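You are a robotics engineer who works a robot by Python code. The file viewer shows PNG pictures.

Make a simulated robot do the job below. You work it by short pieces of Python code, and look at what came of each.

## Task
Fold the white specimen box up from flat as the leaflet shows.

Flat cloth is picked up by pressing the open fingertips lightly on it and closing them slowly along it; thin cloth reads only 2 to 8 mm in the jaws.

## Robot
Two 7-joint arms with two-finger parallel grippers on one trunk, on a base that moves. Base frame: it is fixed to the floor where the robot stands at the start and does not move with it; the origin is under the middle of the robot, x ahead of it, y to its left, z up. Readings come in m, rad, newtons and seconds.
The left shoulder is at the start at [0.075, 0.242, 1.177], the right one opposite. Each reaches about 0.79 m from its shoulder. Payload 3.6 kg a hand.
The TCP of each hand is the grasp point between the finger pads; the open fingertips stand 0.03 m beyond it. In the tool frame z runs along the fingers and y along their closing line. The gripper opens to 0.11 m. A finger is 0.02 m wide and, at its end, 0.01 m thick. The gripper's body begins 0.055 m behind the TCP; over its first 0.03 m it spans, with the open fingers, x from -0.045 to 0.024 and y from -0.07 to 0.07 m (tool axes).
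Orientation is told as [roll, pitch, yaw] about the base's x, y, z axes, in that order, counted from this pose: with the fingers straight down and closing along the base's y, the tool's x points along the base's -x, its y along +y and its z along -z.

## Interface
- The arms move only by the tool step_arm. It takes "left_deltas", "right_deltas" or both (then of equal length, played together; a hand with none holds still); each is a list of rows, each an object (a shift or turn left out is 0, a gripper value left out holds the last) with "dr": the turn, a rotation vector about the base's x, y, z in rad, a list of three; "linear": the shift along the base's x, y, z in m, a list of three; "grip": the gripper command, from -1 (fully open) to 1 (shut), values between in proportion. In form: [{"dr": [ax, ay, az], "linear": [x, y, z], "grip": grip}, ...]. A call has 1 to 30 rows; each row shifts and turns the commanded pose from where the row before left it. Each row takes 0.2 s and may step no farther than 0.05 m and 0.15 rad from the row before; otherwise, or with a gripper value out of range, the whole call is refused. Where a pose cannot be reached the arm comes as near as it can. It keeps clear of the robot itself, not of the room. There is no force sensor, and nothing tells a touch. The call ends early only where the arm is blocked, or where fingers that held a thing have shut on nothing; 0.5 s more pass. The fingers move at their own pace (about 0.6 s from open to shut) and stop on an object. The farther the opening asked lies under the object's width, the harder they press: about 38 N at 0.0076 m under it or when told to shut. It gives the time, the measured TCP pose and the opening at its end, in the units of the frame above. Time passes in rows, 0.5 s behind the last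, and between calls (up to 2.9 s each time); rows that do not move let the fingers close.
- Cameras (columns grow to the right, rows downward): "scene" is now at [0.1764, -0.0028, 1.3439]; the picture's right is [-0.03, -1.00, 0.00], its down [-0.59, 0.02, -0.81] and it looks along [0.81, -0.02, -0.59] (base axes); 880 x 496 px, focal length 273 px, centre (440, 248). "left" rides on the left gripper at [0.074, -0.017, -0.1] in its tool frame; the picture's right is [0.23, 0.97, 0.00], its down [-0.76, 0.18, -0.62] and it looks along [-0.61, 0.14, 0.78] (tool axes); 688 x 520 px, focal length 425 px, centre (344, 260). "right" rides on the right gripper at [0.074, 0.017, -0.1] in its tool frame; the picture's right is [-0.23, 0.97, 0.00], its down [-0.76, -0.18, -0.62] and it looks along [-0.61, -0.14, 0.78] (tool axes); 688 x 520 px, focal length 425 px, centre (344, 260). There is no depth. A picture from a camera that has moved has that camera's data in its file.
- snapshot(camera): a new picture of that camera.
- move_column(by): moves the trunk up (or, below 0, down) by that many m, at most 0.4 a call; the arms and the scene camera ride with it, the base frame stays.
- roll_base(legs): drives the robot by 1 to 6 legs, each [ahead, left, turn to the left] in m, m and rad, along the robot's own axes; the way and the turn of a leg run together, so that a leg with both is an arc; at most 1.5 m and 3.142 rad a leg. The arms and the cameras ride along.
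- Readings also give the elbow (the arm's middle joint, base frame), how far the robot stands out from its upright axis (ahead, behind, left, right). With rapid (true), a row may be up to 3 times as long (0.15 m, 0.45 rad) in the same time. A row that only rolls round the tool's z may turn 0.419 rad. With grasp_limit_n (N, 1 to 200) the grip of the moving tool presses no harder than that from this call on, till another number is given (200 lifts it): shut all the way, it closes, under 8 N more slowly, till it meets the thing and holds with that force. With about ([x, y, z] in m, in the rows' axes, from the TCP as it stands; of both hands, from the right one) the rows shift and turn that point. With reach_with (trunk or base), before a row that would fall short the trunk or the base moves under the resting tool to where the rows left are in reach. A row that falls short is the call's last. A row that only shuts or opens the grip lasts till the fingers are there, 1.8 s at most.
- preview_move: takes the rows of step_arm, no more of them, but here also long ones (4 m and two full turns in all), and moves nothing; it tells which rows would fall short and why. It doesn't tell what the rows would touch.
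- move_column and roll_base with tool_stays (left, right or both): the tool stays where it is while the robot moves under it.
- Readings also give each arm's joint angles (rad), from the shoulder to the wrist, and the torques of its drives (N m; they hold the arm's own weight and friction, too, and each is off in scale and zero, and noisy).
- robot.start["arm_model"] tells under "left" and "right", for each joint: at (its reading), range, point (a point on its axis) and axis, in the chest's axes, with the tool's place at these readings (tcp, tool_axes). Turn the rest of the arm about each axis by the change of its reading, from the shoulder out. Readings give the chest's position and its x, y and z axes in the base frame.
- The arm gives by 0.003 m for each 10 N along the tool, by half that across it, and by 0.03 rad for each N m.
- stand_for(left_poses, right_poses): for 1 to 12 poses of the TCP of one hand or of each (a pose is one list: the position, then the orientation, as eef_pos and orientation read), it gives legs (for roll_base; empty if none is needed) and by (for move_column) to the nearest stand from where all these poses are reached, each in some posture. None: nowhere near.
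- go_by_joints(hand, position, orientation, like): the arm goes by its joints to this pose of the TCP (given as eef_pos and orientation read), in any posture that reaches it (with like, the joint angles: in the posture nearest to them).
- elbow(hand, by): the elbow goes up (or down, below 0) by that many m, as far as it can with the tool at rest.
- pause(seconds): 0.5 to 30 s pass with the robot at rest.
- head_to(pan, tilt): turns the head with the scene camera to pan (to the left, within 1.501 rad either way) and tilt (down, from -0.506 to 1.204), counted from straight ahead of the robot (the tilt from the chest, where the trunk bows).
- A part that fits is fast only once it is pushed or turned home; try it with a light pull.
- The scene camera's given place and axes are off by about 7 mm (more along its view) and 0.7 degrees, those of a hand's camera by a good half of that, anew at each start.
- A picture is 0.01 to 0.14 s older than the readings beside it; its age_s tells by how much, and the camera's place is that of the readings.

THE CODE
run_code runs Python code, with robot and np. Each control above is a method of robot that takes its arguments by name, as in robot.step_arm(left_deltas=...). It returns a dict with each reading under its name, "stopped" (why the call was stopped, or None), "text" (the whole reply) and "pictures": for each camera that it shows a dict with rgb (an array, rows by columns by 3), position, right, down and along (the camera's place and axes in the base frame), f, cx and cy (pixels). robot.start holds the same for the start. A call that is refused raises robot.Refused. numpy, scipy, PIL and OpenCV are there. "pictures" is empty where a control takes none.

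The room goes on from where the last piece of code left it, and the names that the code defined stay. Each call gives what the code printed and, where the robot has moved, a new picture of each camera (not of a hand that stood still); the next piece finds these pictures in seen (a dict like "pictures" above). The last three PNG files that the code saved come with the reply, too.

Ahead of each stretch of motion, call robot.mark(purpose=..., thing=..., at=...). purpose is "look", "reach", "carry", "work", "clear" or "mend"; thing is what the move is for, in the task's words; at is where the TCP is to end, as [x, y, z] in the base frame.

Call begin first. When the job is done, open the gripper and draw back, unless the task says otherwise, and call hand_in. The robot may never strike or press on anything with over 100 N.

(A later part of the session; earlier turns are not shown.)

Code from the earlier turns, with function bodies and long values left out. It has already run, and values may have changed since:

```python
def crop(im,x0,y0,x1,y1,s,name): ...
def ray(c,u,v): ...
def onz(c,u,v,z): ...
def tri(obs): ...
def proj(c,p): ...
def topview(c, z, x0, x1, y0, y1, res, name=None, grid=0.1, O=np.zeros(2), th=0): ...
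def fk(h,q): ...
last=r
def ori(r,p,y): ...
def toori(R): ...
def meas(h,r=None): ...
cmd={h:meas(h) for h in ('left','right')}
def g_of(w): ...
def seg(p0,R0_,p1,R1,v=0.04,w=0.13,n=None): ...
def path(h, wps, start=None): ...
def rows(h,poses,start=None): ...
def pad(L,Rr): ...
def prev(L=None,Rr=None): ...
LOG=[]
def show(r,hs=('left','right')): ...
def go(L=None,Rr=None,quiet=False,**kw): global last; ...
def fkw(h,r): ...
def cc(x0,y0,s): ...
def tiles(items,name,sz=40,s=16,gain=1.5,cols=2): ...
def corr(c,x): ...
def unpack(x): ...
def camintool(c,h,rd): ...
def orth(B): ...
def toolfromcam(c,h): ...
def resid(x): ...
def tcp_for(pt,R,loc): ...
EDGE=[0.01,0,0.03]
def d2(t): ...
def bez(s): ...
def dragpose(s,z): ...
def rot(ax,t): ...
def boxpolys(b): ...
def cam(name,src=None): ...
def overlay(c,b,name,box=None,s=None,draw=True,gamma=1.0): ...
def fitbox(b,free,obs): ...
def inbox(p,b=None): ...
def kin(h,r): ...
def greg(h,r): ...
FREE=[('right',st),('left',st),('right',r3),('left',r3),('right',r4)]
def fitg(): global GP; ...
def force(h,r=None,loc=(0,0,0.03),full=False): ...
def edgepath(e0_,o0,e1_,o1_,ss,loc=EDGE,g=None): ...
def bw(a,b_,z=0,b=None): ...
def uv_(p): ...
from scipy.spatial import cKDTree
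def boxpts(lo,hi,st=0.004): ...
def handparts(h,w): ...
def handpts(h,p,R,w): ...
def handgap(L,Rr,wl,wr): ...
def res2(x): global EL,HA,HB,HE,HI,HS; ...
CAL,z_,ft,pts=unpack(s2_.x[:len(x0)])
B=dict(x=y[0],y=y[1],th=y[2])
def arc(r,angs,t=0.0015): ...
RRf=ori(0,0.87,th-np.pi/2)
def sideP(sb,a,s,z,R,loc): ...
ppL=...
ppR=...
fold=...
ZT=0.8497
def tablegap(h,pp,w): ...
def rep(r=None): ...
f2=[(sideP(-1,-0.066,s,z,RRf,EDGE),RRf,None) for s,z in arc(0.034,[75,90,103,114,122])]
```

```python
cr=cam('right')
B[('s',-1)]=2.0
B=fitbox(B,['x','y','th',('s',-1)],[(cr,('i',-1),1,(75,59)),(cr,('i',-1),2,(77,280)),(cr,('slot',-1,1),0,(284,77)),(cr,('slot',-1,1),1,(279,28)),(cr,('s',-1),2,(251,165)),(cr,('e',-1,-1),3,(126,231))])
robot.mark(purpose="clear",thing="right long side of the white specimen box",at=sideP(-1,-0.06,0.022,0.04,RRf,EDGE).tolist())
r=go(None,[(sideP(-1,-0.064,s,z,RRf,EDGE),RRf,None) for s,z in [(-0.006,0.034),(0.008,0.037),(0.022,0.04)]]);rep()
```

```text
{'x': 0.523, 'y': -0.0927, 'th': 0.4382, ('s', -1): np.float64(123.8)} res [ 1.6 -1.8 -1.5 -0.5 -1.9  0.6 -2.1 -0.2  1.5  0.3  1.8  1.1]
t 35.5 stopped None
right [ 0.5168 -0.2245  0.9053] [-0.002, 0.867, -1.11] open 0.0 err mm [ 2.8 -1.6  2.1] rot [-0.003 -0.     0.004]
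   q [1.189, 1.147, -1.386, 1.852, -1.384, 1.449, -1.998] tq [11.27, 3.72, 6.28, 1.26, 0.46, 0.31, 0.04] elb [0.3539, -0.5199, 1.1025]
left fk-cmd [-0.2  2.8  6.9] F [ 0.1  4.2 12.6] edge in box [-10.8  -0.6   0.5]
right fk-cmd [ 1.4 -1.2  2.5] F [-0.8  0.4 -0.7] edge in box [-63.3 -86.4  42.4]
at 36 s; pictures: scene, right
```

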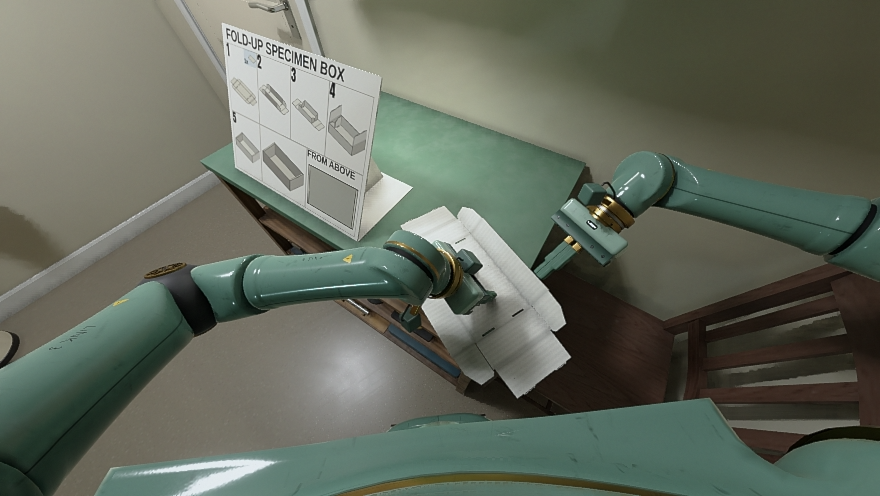

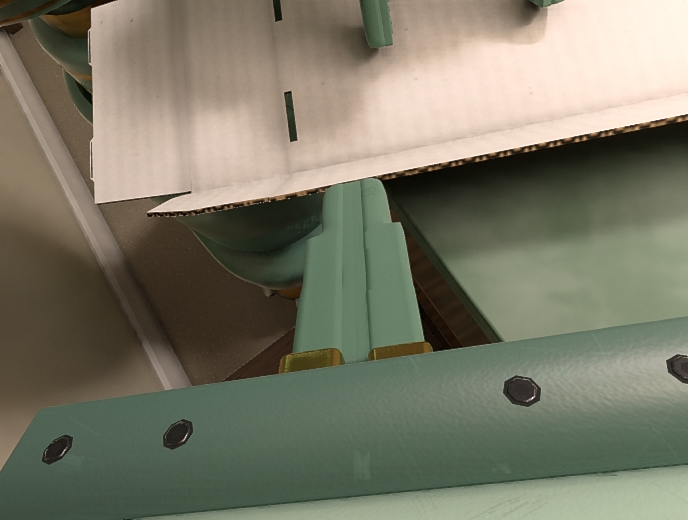

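```python
cr=cam('right')
B[('s',-1)]=1.0
B=fitbox(B,['x','y','th',('s',-1)],[(cr,('i',-1),1,(93,9)),(cr,('i',-1),2,(95,203)),(cr,('slot',-1,1),0,(281,20)),(cr,('slot',-1,-1),0,(293,91)),(cr,('slot',-1,-1),1,(298,140)),(cr,('e',-1,-1),3,(147,212))])
def snap(n): return corr(robot.snapshot(camera=n)['pictures'][n],CAL[n[0]])
cl=snap('left')
overlay(cr,B,'a.png',box=(130,120,460,300),draw=False);overlay(cl,B,'b.png')
print(force('right',LOG[-4]))
```

```text
{'x': 0.5236, 'y': -0.0931, 'th': 0.4533, ('s', -1): np.float64(62.2)} res [-0.  -0.9  1.9  0.9  0.9 -1.5 -2.1  0.4 -0.9  1.   0.3 -0.1]
a.png (130, 120, 460, 300) 4
b.png (0, 0, 688, 400) 2
[-1.1254  0.5646 -0.8378]
at 36 s; pictures: a.png, b.png
```

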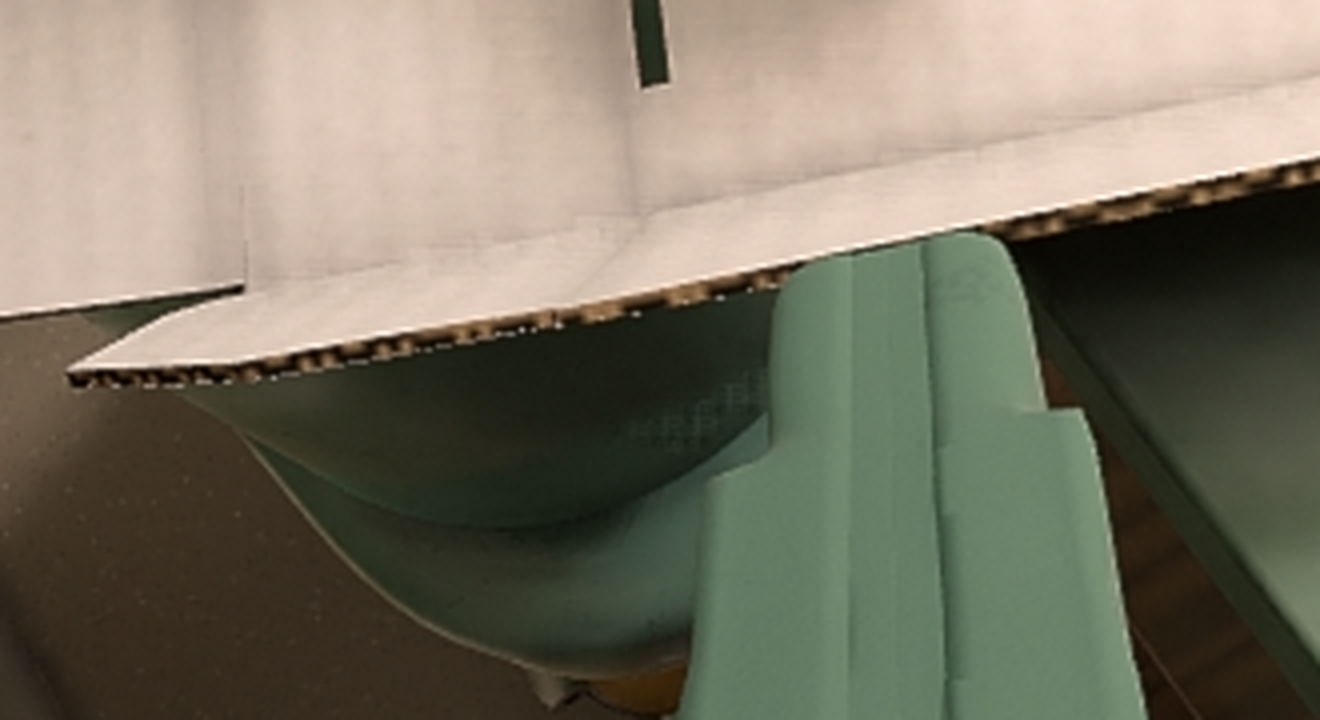

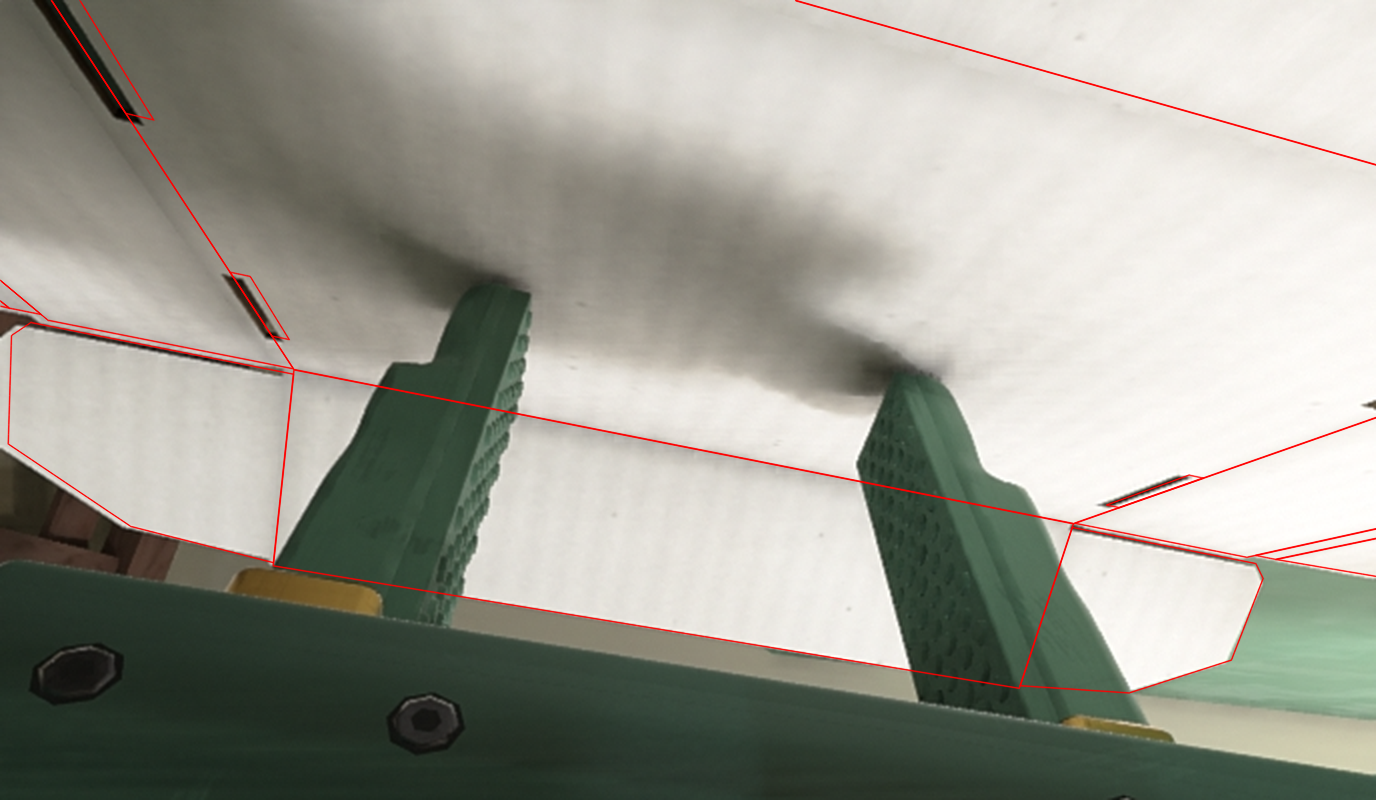

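```python
th=B['th'];LOW=[-0.01,0,0.03]
def RR(t): return ori(0,t,B['th']-np.pi/2)
f3=[]
for r_,f,t,loc in [(0.043,62,0.93,EDGE),(0.042,76,0.99,EDGE),(0.045,91,1.05,EDGE),(0.05,106,1.05,EDGE),(0.035,120,1.05,LOW),(0.036,132,1.05,LOW),(0.036,142,1.05,LOW),(0.036,149,1.05,LOW),(0.036,151,1.05,LOW)]:
    s,z=arc(r_,[f])[0];f3.append((sideP(-1,-0.07,s,z,RR(t),loc),RR(t),None))
print(handgap(None,f3,0.06,0),tablegap('right',f3,0));prev(None,f3);
```

```text
[74 66 59 50 39 31 25 21 20] [27 27 30 33 33 30 25 22 21]
every row is in reach
at 36 s; pictures: scene
```

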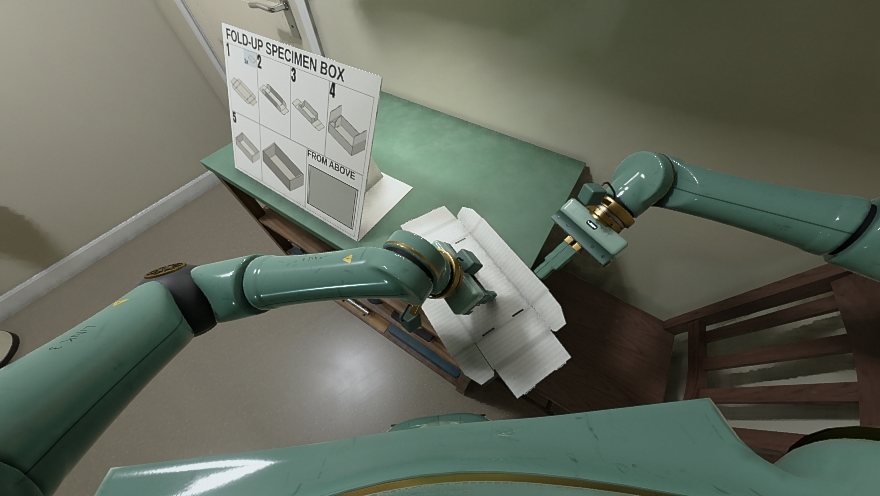

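```python
robot.mark(purpose="work",thing="right long side of the white specimen box",at=f3[-1][0].tolist())
r=go(None,f3);rep()
```

```text
t 37.7 stopped None
right [ 0.4845 -0.1734  0.895 ] [-0.007, 1.049, -1.119] open 0.0 err mm [ 0.7 -2.   1.1] rot [-0.002  0.003  0.005]
   q [1.058, 1.089, -1.361, 1.908, -1.244, 1.309, -1.979] tq [8.0, 2.35, 3.79, 1.84, 0.01, -0.06, 0.04] elb [0.3552, -0.509, 1.0773]
left fk-cmd [-0.3  2.5  7.1] F [ 1.6  3.2 11.1] edge in box [-11.4   0.    0.6]
right fk-cmd [-0.3 -0.6  3.3] F [ 0.9 -5.2  5.9] edge in box [-70.6 -22.4  39.5]
at 38 s; pictures: scene, right
```

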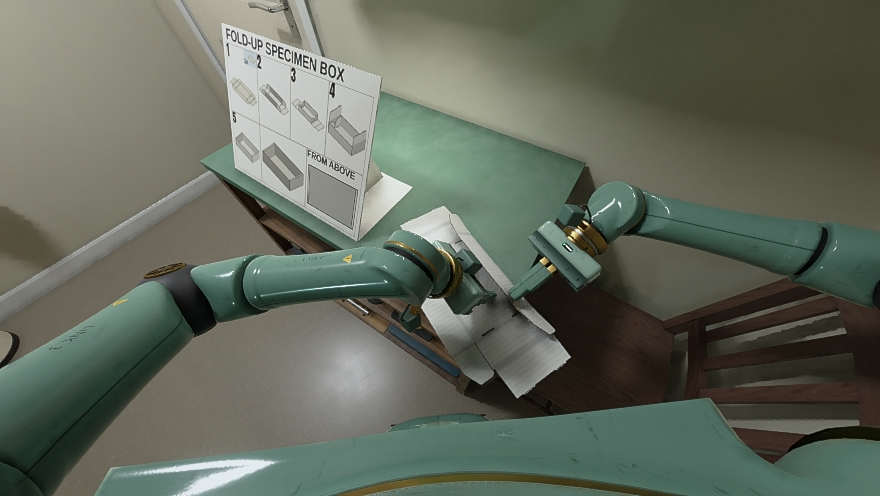

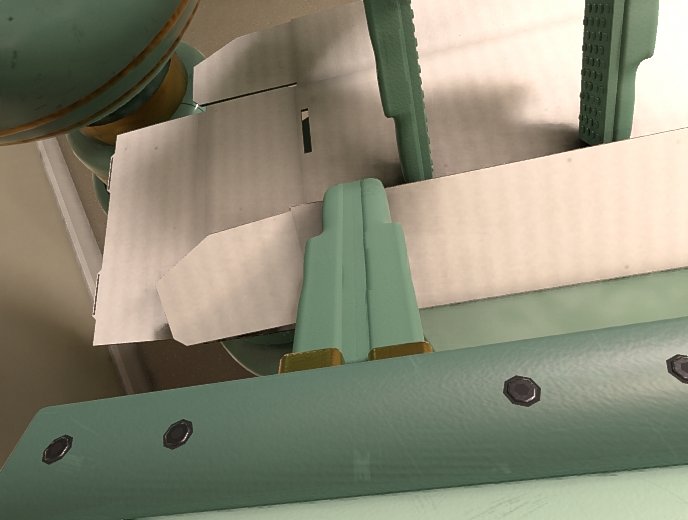

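```python
cl=snap('left');B[('s',-1)]=np.radians(146)
overlay(cl,B,'a.png')
R=RR(0.98)
pp=[(sideP(-1,-0.068,s,z,R,LOW),R,None) for s,z in [(-0.022,0.031),(-0.008,0.039),(0.008,0.041),(0.022,0.041)]]
robot.mark(purpose="clear",thing="right long side of the white specimen box",at=pp[-1][0].tolist())
r=go(None,pp);rep()
```

```text
a.png (0, 0, 688, 400) 2
t 39.8 stopped None
right [ 0.5089 -0.2166  0.9181] [-0.005, 0.977, -1.121] open 0.0 err mm [ 0.9 -0.2  0.6] rot [-0.004  0.001  0.001]
   q [1.143, 1.15, -1.344, 1.85, -1.288, 1.463, -2.044] tq [11.06, 3.67, 6.27, 1.4, 0.5, 0.32, 0.05] elb [0.3462, -0.5202, 1.0958]
left fk-cmd [-0.2  2.6  6.9] F [-0.1  4.2 12.5] edge in box [-11.2   0.1   0.4]
right fk-cmd [-0.1  0.9  0.4] F [-0.9 -0.1 -0.2] edge in box [-67.8 -72.7  57.9]
at 40 s; pictures: scene, right, a.png
```

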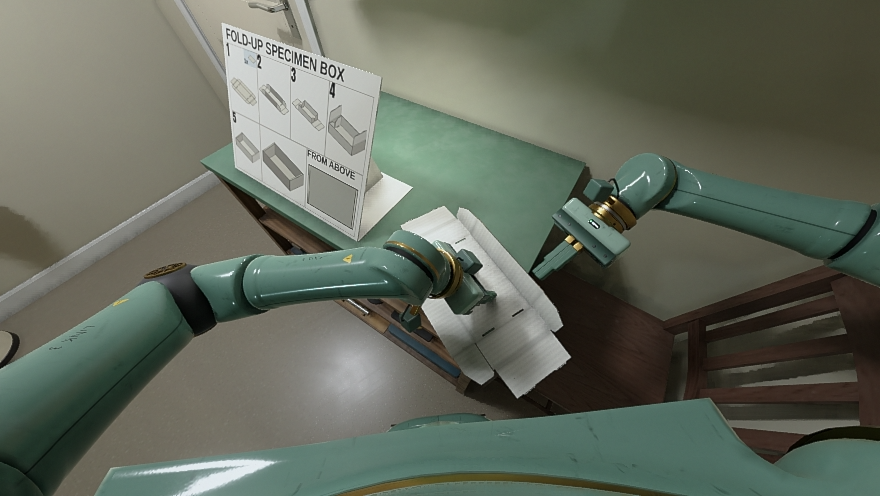

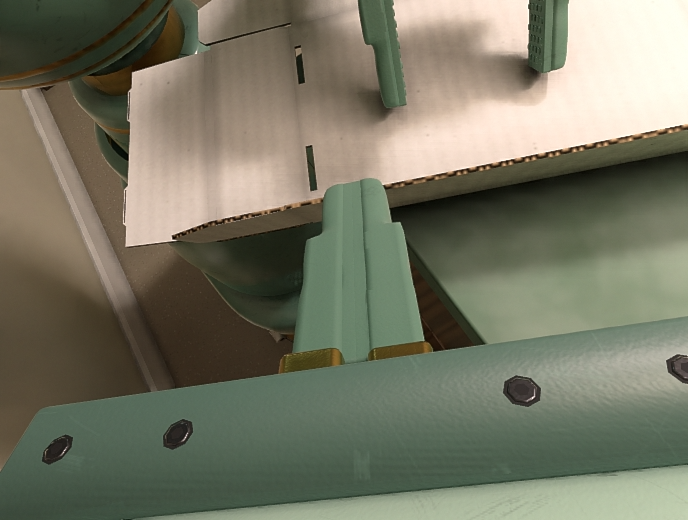

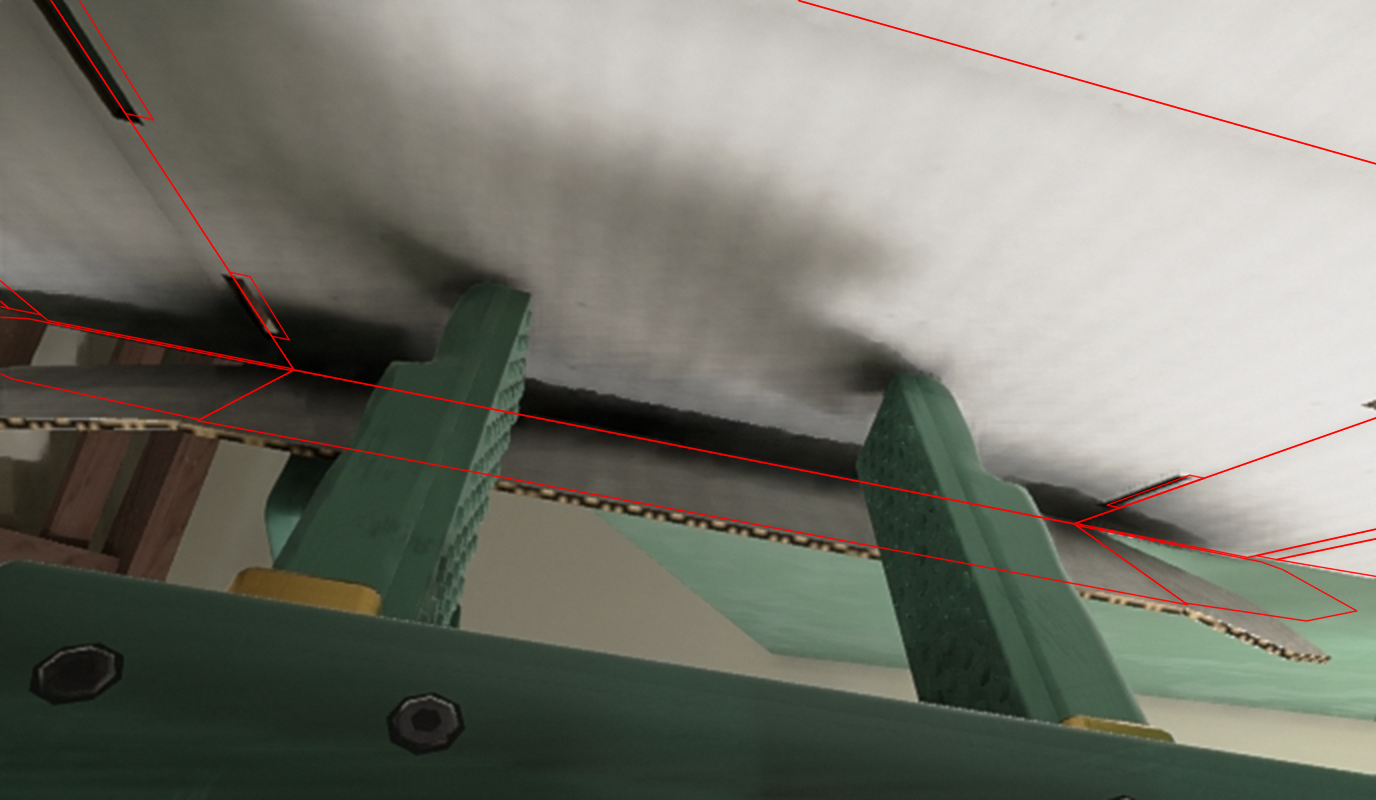

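```python
cr=cam('right');cl=snap('left');cs=cam('scene')
B[('s',-1)]=1.4
B=fitbox(B,['x','y','th',('s',-1),('e',-1,-1)],[(cr,('i',-1),1,(132,72)),(cr,('i',-1),2,(125,247)),(cr,('slot',-1,1),0,(304,83)),(cr,('slot',-1,1),1,(301,45)),(cr,('slot',-1,-1),0,(313,145)),(cr,('slot',-1,-1),1,(317,190)),(cr,('e',-1,-1),3,(171,236)),(cr,('s',-1),2,(284,205))])
overlay(cr,B,'a.png');overlay(cl,B,'b.png');overlay(cs,B,'c.png')
```

```text
{'x': 0.5211, 'y': -0.0916, 'th': 0.4493, ('s', -1): np.float64(77.3), ('e', -1, -1): np.float64(0.5)} res [ 2.7  0.6  2.3 -1.1 -0.4 -0.3 -1.4  0.6 -2.6  1.1 -1.8  0.5  1.8 -0.2
  0.2 -0. ]
a.png (0, 0, 688, 400) 2
b.png (0, 0, 688, 400) 2
c.png (368, 180, 595, 425) 4
at 40 s; pictures: a.png, b.png, c.png
```

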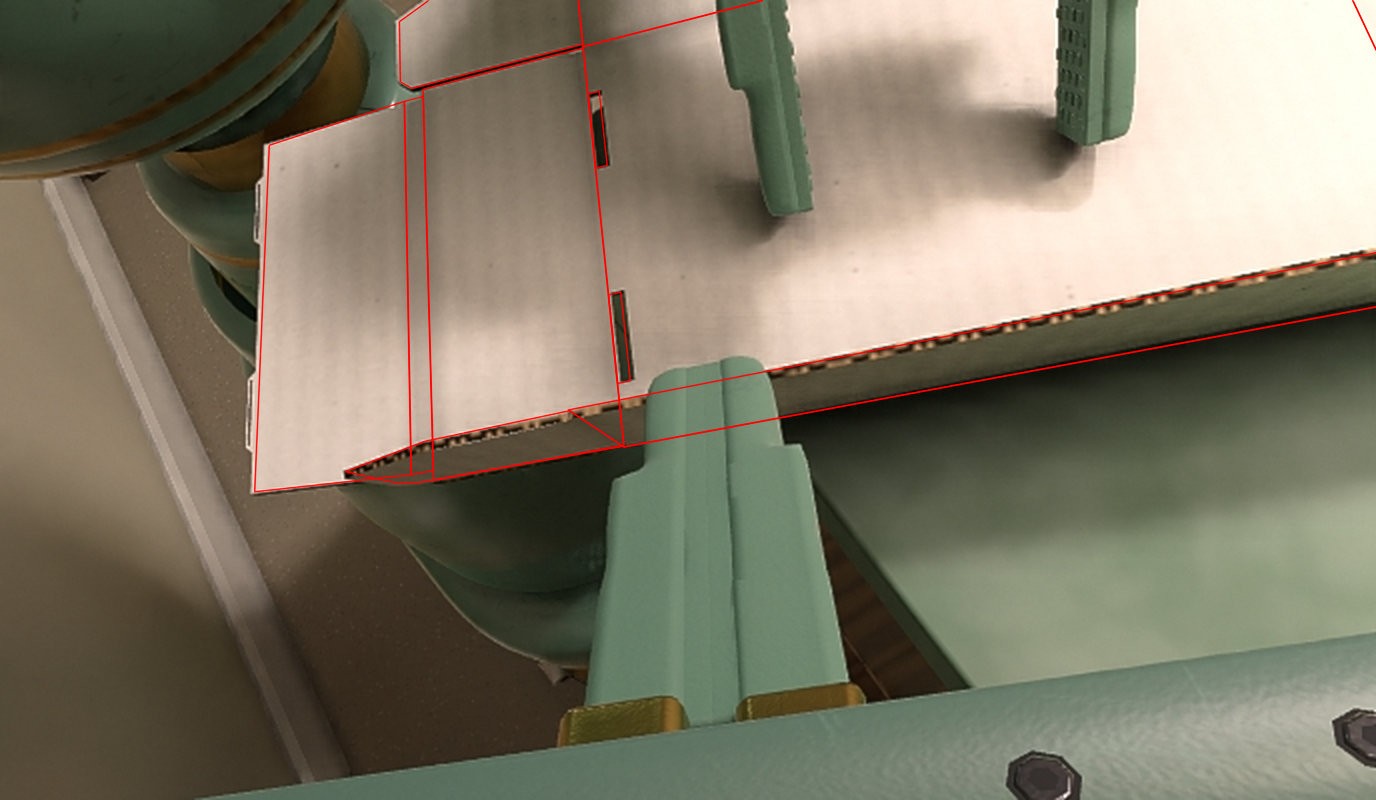

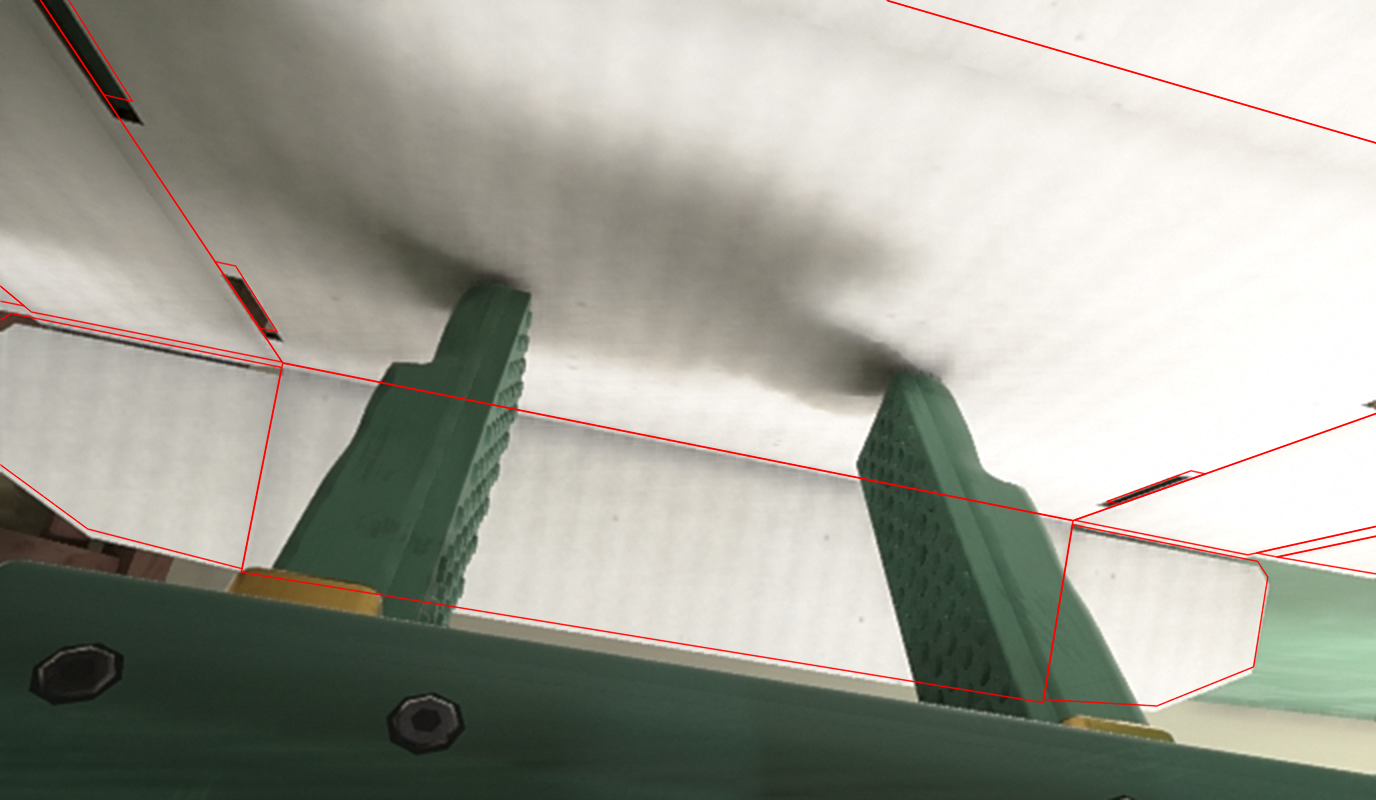

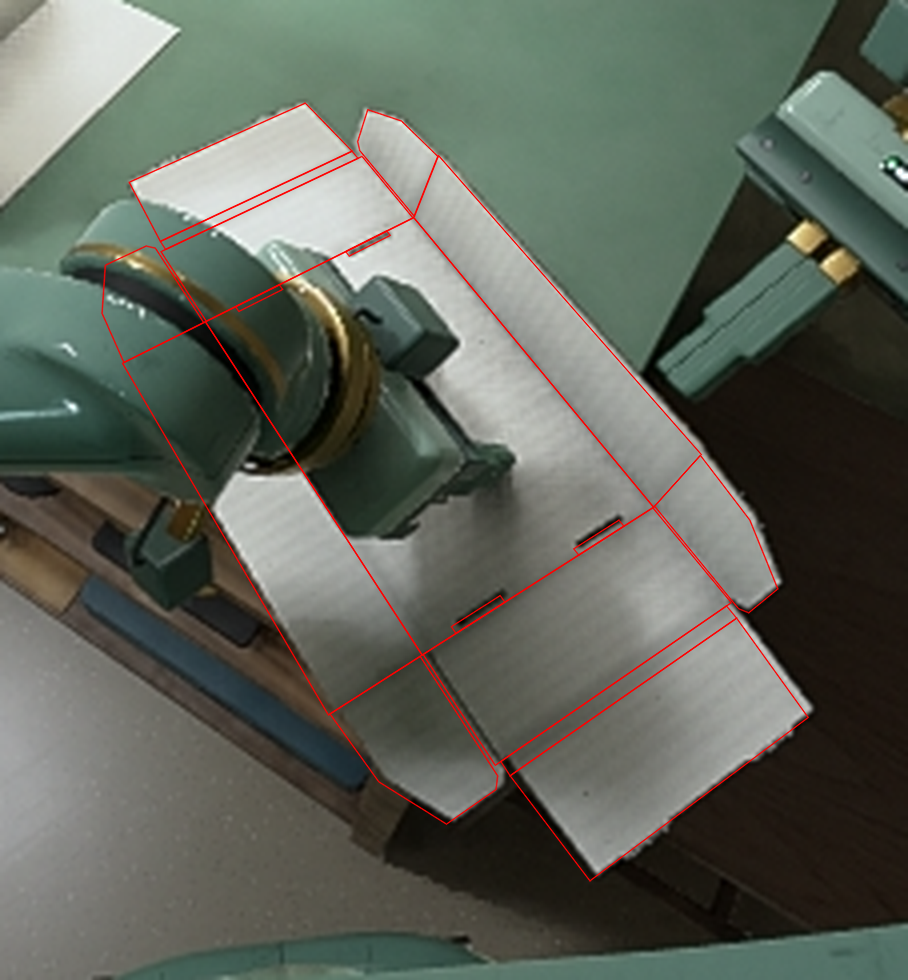

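```python
B.update(x=0.5226,y=-0.0925,th=0.451);B[('e',-1,-1)]=0
f3=[]
for r_,f,t,loc in [(0.037,62,1.05,LOW),(0.036,80,1.05,LOW),(0.036,100,1.05,LOW),(0.036,120,1.05,LOW),(0.037,137,1.05,LOW),(0.037,151,1.05,LOW),(0.037,161,1.05,LOW),(0.037,166,1.05,LOW),(0.037,167,1.05,LOW)]:
    s,z=arc(r_,[f])[0];f3.append((sideP(-1,-0.07,s,z,RR(t),loc),RR(t),None))
print(handgap(None,f3,0.06,0),tablegap('right',f3,0))
if 'every row' in prev(None,f3)['text']:
    robot.mark(purpose="work",thing="right long side of the white specimen box",at=f3[-1][0].tolist())
    r=go(None,f3);rep()
    cl=snap('left');B[('s',-1)]=np.radians(158);overlay(cl,B,'a.png')
```

```text
[67 60 50 38 28 19 15 12 12] [34 37 38 34 28 21 15 12 12]
every row is in reach
t 42.0 stopped None
right [ 0.4831 -0.1687  0.8914] [-0.001, 1.061, -1.121] open 0.0 err mm [ 2.6 -2.5  6.5] rot [ 0.01   0.005 -0.   ]
   q [1.056, 1.079, -1.382, 1.901, -1.227, 1.279, -1.986] tq [4.08, 2.85, -0.01, -0.2, -2.09, -0.97, 0.0] elb [0.3582, -0.5021, 1.0765]
left fk-cmd [0.5 1.3 8. ] F [ 2.  2. 11.] edge in box [-10.6  -2.4   1.5]
right fk-cmd [ 2.4 -2.3  7.3] F [ 1.3 -7.1 19.5] edge in box [-68.8 -20.   34.7]
a.png (0, 0, 688, 400) 2
at 42 s; pictures: scene, right, a.png
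```

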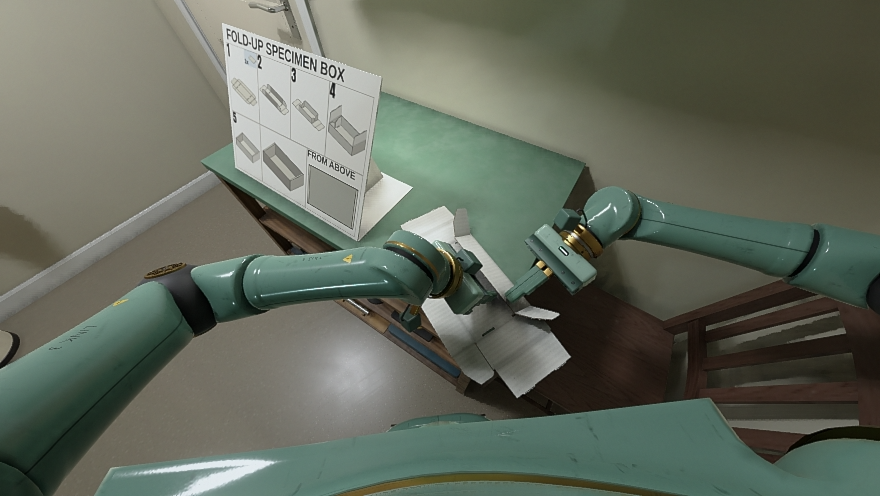

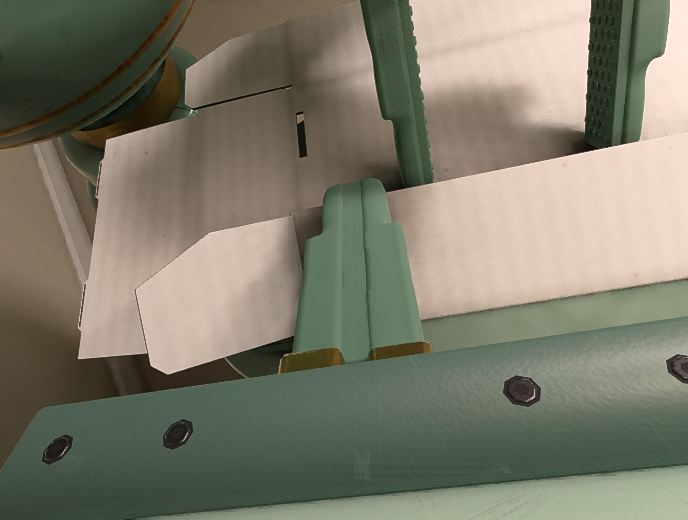

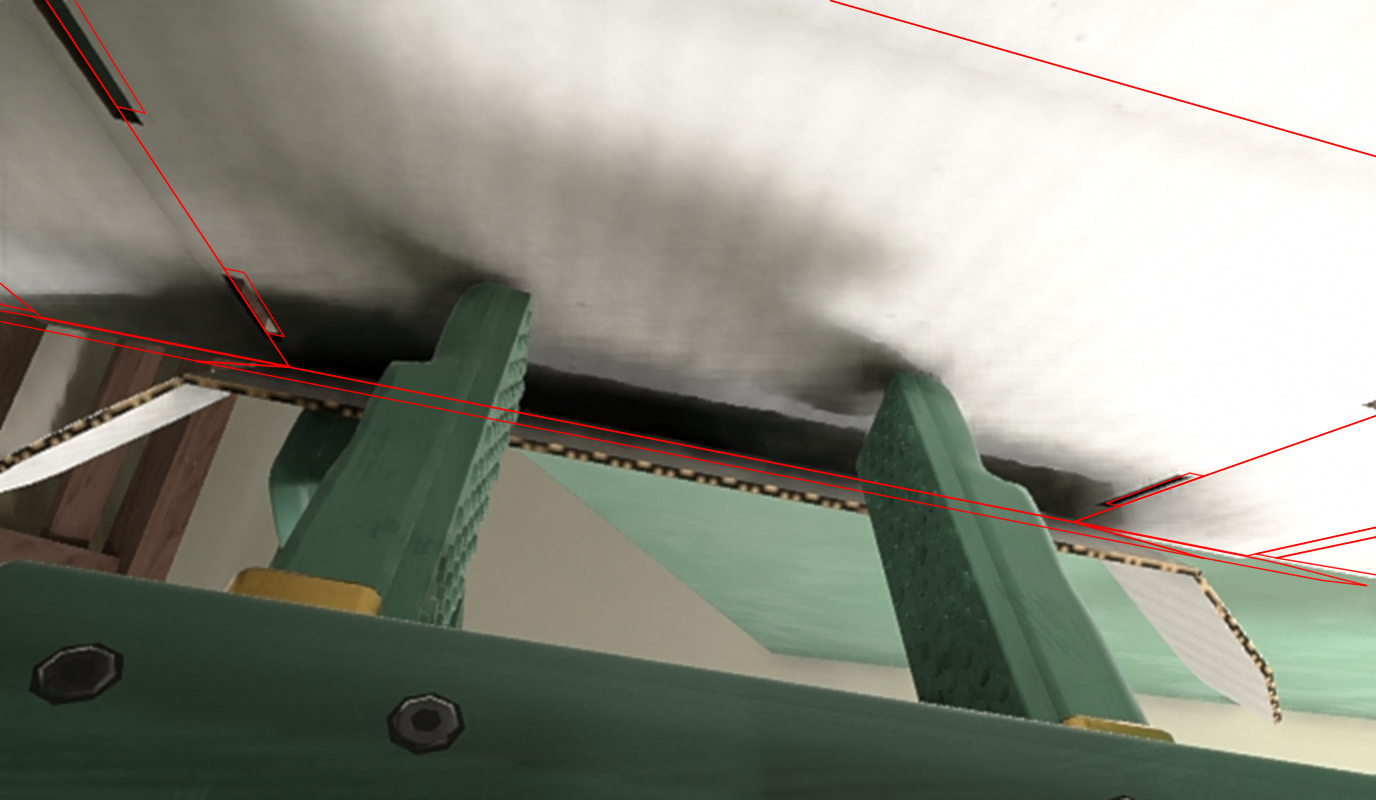

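```python
pp=[(sideP(-1,-0.068,s,z,RR(t),LOW),RR(t),None) for s,z,t in [(-0.030,0.022,1.05),(-0.020,0.034,1.03),(-0.005,0.042,1.0),(0.009,0.047,0.97),(0.012,0.058,0.94)]]
robot.mark(purpose="clear",thing="right long side of the white specimen box",at=pp[-1][0].tolist())
r=go(None,pp);rep()
cr=cam('right');B[('s',-1)]=np.radians(86);overlay(cr,B,'a.png');overlay(snap('left'),B,'b.png')
```

```text
t 43.9 stopped None
right [ 0.5009 -0.2058  0.9341] [-0.014, 0.941, -1.134] open 0.0 err mm [-1.   0.1 -1.2] rot [-0.003  0.008 -0.003]
   q [1.187, 1.169, -1.349, 1.939, -1.311, 1.424, -1.925] tq [10.93, 4.23, 6.43, 0.94, 0.64, 0.36, -0.05] elb [0.3477, -0.5221, 1.1037]
left fk-cmd [0.9 2.4 6.7] F [ 1.5  1.6 10.4] edge in box [-9.7 -1.5  0.2]
right fk-cmd [-0.   0.4 -1.4] F [-0.9  1.3 -2.1] edge in box [-67.8 -62.5  72.7]
a.png (0, 0, 688, 400) 2
b.png (0, 0, 688, 400) 2
at 44 s; pictures: scene, right, a.png, b.png
```

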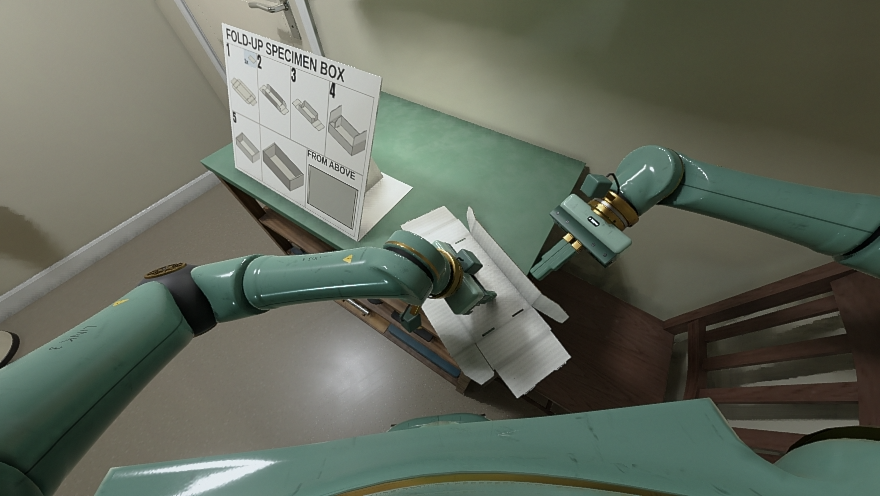

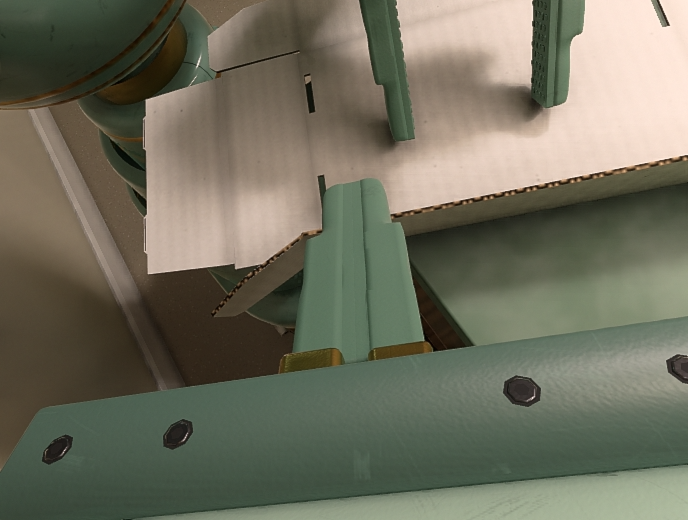

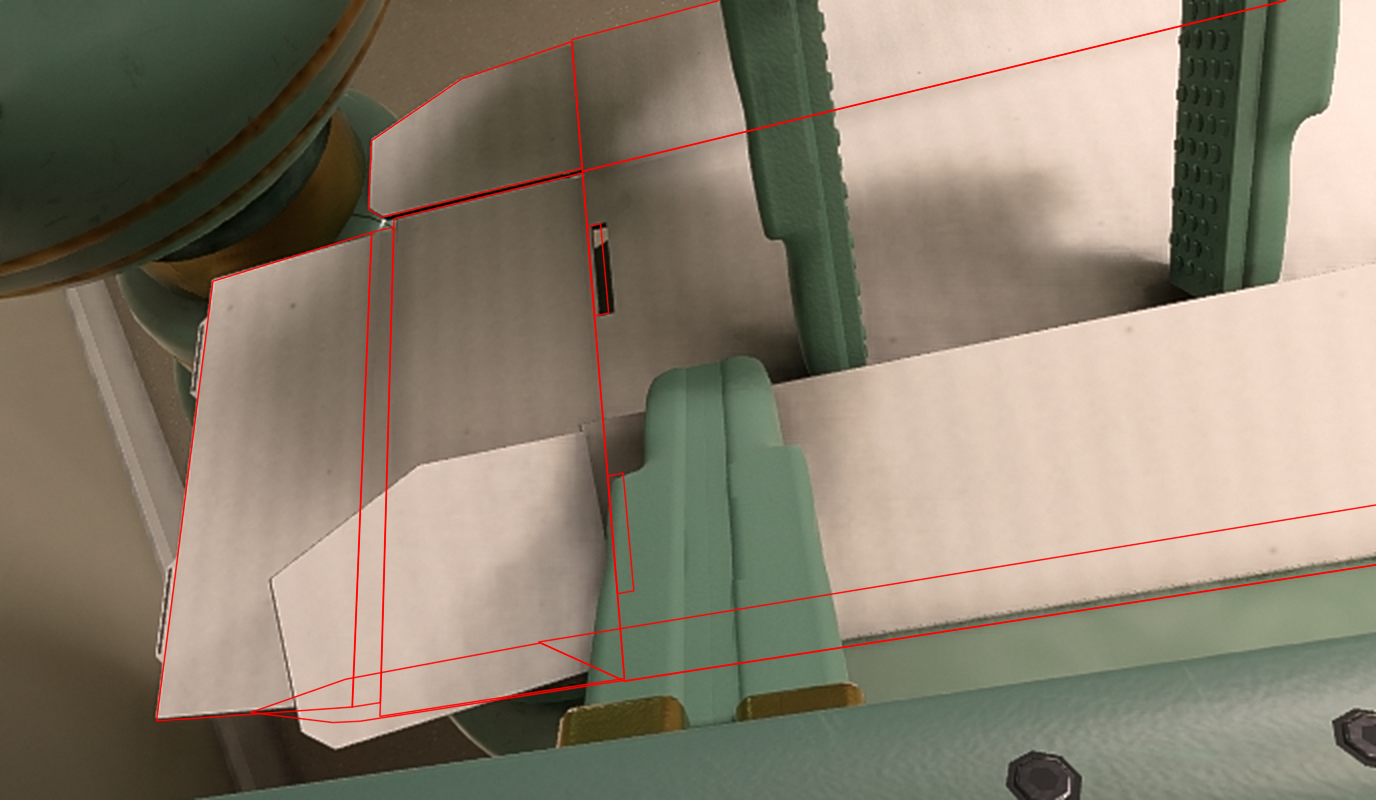

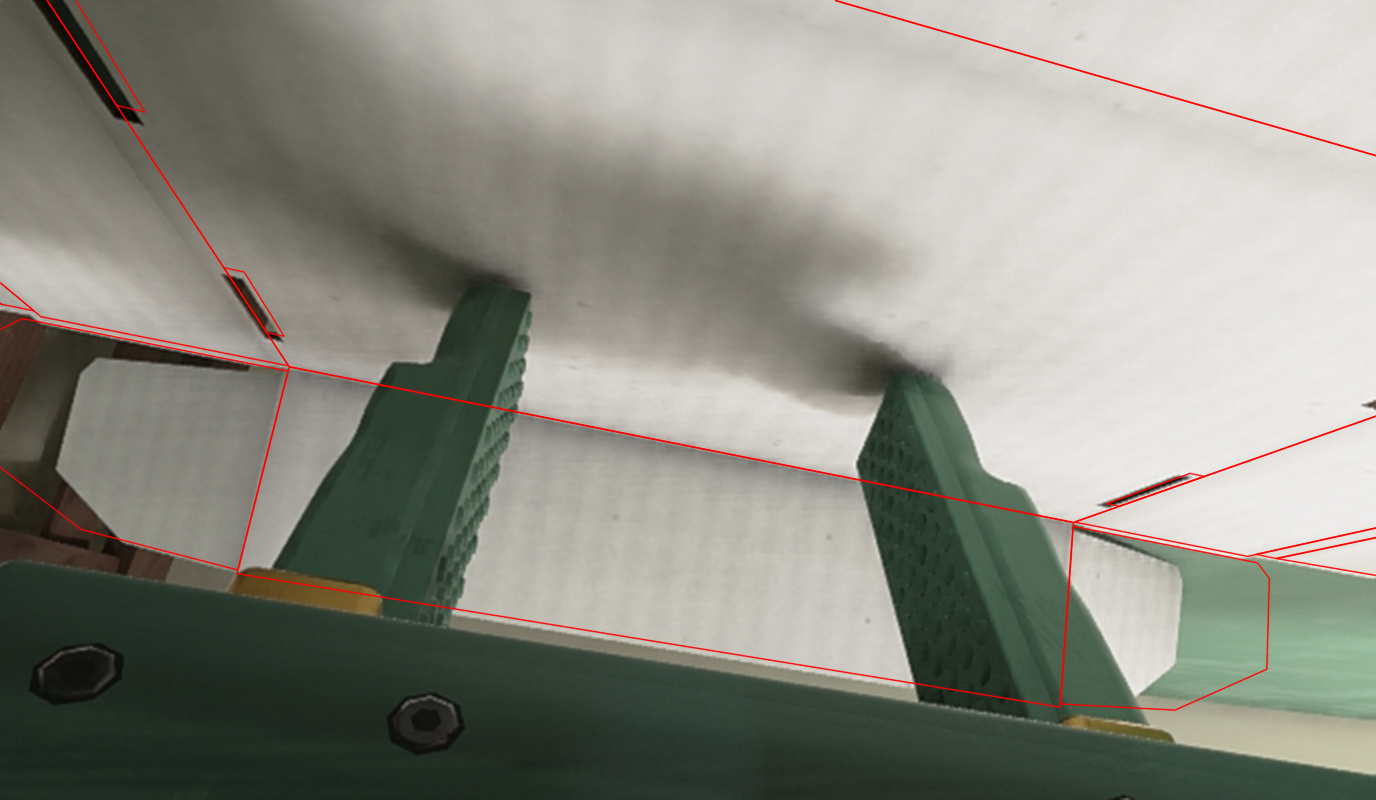

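```python
crold=cr
cr=cam('right');cl=snap('left');cs=cam('scene')
B=fitbox(B,['x','y','th',('s',-1),('e',-1,-1),('e',1,-1)],[(cr,('i',-1),1,(146,99)),(cr,('i',-1),2,(148,274)),(cr,('slot',-1,1),0,(315,112)),(cr,('slot',-1,1),1,(311,74)),(cr,'floor',1,(301,52)),(cr,('e',-1,-1),3,(212,314)),(cr,('s',-1),2,(300,234)),(cl,('e',-1,-1),3,(28,234)),(cl,('e',1,-1),3,(588,331)),(cl,('slot',1,-1),1,(550,252.5)),(cl,('slot',-1,1),0,(72,62))])
overlay(cr,B,'a.png');overlay(cs,B,'b.png')
Bo=dict(B);Bo[('s',-1)]=2.7
Bo=fitbox(Bo,[('s',-1),('e',-1,-1),('e',1,-1)],[(crold,('e',-1,-1),3,(135,290)),(cl,('s',-1),2,(91,187)),(cl,('s',-1),1,(600,284)),(cl,('e',1,-1),3,(640,361))])
```

```text
{'x': 0.5233, 'y': -0.0937, 'th': 0.4447, ('s', -1): np.float64(85.3), ('e', -1, -1): np.float64(-25.0), ('e', 1, -1): np.float64(-23.6)} res [ 0.6  0.5 -0.5  1.  -1.   0.3 -1.9  0.  -0.5 -1.2 -3.2  1.3  1.   0.4
  0.3  0.3 -0.1  1.3  0.4  0.3  2.9 -3.6]
a.png (0, 0, 688, 400) 2
b.png (369, 180, 595, 423) 4
{('s', -1): np.float64(156.7), ('e', -1, -1): np.float64(-20.5), ('e', 1, -1): np.float64(-35.2)} res [ 1.7  7.6  7.3 -2.7 -2.3 -1.3 -2.9 -3.2]
at 44 s; pictures: a.png, b.png
```

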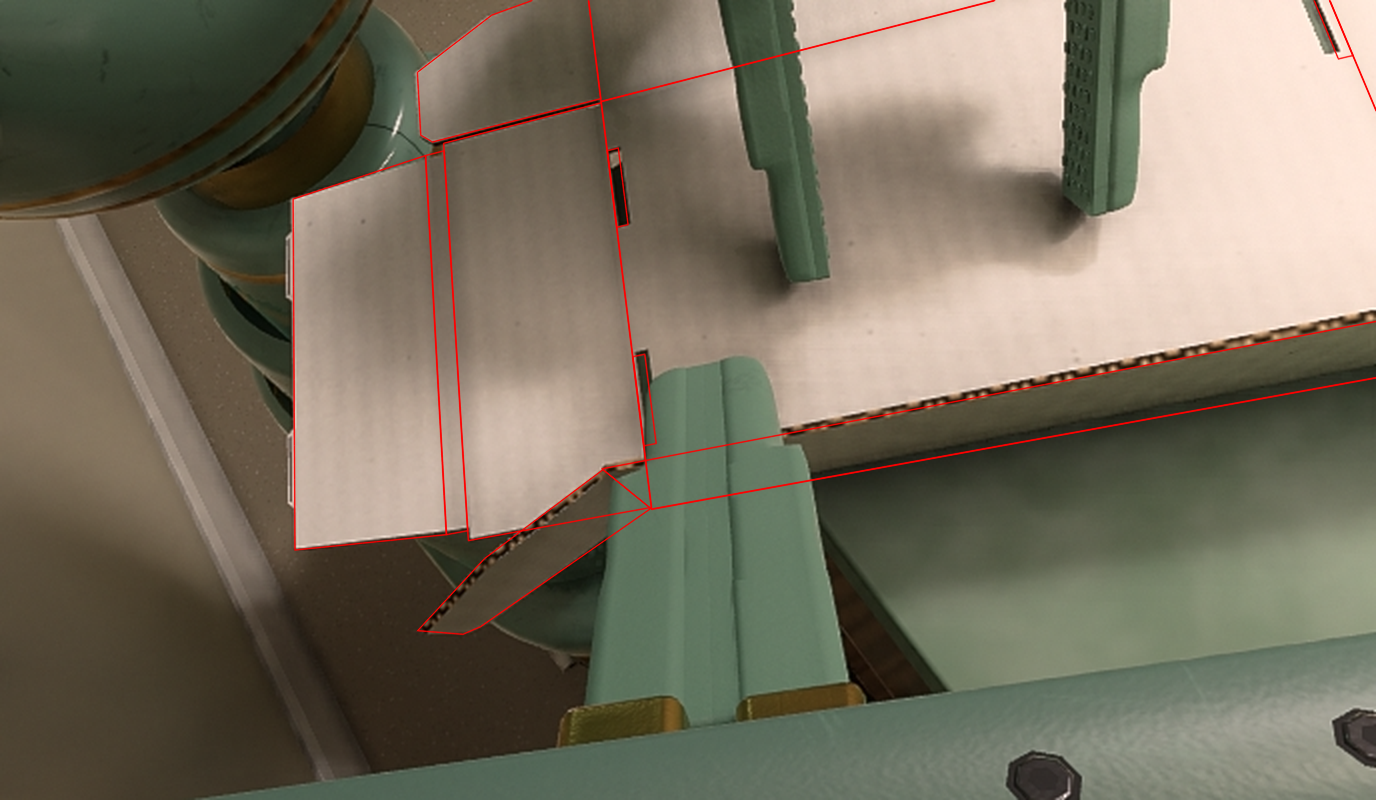

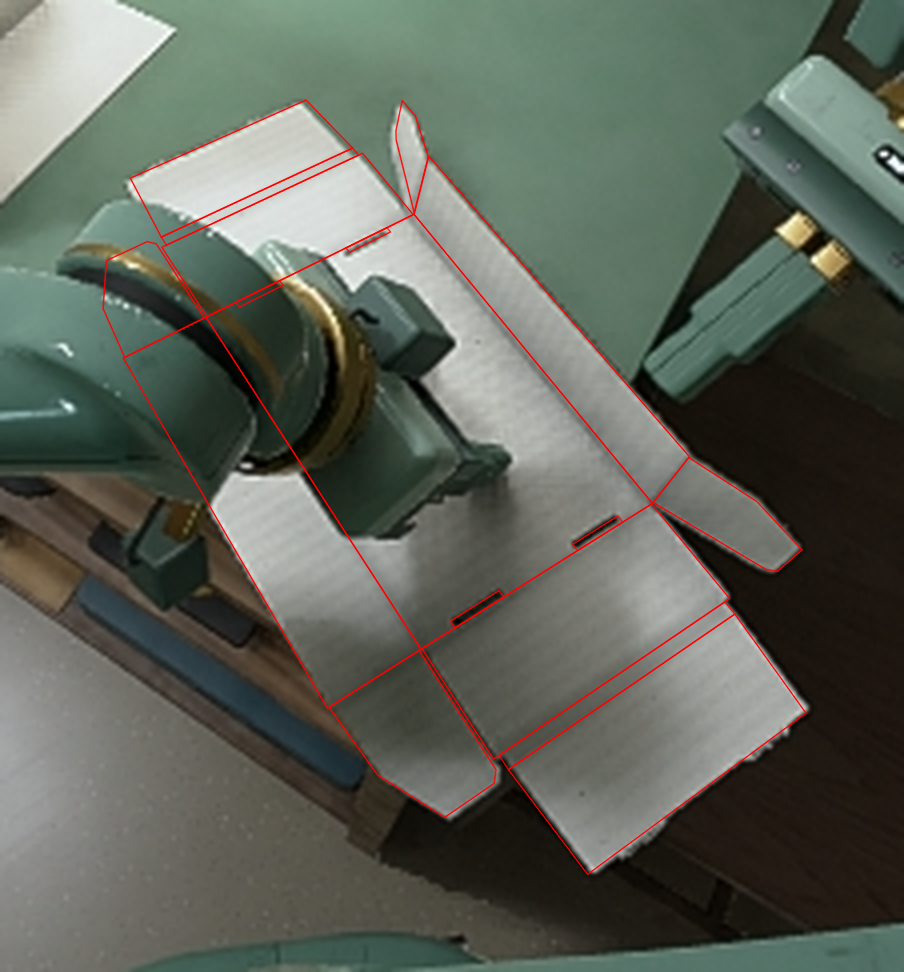

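```python
def RL(t): return ori(0,-t,B['th']-np.pi/2)
def panelpts(poly,st=0.003):
    c=poly.mean(0);out=[]
    for i in range(len(poly)):
        a,b=poly[i],poly[(i+1)%len(poly)];n=int(max(np.linalg.norm(a-c),np.linalg.norm(b-c))/st)+2
        for f in np.linspace(0,1,n):
            out.append(np.linspace(c+(a-c)*f,c+(b-c)*f,int(f*np.linalg.norm(a-b)/st)+2))
    return np.concatenate(out)
def boxgap(h,pp,w,parts,b=None):
    pl=boxpolys(b or B);T=cKDTree(np.concatenate([panelpts(pl[k]) for k in parts]))
    ws=w if hasattr(w,'__len__') else [w]*len(pp)
    return np.round(np.array([T.query(handpts(h,p,R,w_))[0].min() for (p,R,_),w_ in zip(pp,ws)])*1000).astype(int)
Rh=RR(0.65)
ppR=path('right',[(tcp_for(bw(-0.055,-0.066,0.062),RR(0.85),LOW),RR(0.85),dict(n=2,g=g_of(0.07))),(tcp_for(bw(-0.022,-0.025,0.045),Rh,LOW),Rh,dict(n=4)),(tcp_for(bw(-0.02,-0.004,0.008),Rh,LOW),Rh,dict(n=3)),(tcp_for(bw(-0.02,-0.002,-0.006),Rh,LOW),Rh,dict(n=3))])
Lf=RL(0.87);aL=-0.03
ppL=path('left',[(tcp_for(bw(-0.012,0.012,0.012),RL(0.65),EDGE),RL(0.65),dict(n=2)),(sideP(1,aL,0.062,0.025,Lf,LOW),Lf,dict(n=6,g=1.0)),(sideP(1,aL,0.064,0.004,Lf,LOW),Lf,dict(n=1)),(sideP(1,aL,0.058,-0.013,Lf,LOW),Lf,dict(n=1)),(sideP(1,aL,0.046,-0.02,Lf,LOW),Lf,dict(n=1)),(sideP(1,aL,0.034,-0.021,Lf,LOW),Lf,dict(n=1))])
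foldL=[(sideP(1,aL,s,z,Lf,LOW),Lf,None) for s,z in [(0.033,-0.010),(0.033,0.001),(0.032,0.012)]]
for r_,f,t,loc in [(0.037,38,0.87,LOW),(0.038,55,0.9,LOW),(0.041,73,0.97,LOW),(0.045,90,1.05,LOW),(0.05,106,1.05,LOW),(0.035,120,1.05,EDGE),(0.036,133,1.05,EDGE),(0.036,144,1.05,EDGE),(0.036,151,1.05,EDGE),(0.036,153,1.05,EDGE)]:
    s,z=arc(r_,[f])[0];foldL.append((sideP(1,aL+0.008*min(1,f/120),s,z,RL(t),loc),RL(t),None))
print(handgap(ppL,ppR,0.06,0.07),handgap(foldL,ppR[-1:],0,0.07),tablegap('left',ppL+foldL,0),boxgap('right',ppR,0.07,[('s',-1),('e',-1,-1),('e',1,-1)]),boxgap('left',ppL,0,[('s',1),'floor']))
prev(ppL+foldL,ppR);
```

```text
[ 75  74  78  82  88  96 107 120 116 112 100  87] [85 83 82 82 78 73 66 57 47 40 35 32 31] [ 5 14 13 13 12 14 28 44 37 32 21 10  9 10 15 18 19 24 29 33 33 29 24 21
 19] [15 16 16 21 26 33 31 29 17 13  9  5] [ 3 12 12 11 11 10 13 29 19 18 15  8]
left hand would fall short: row 8 (row 8: joint 4 at its end (1 is at the shoulder); short by 0.009 m and 0.017 rad; another posture of the arm reaches the last pose; with reach_with the robot looks for a place from which the rows are in reach)
at 44 s; pictures: scene
```

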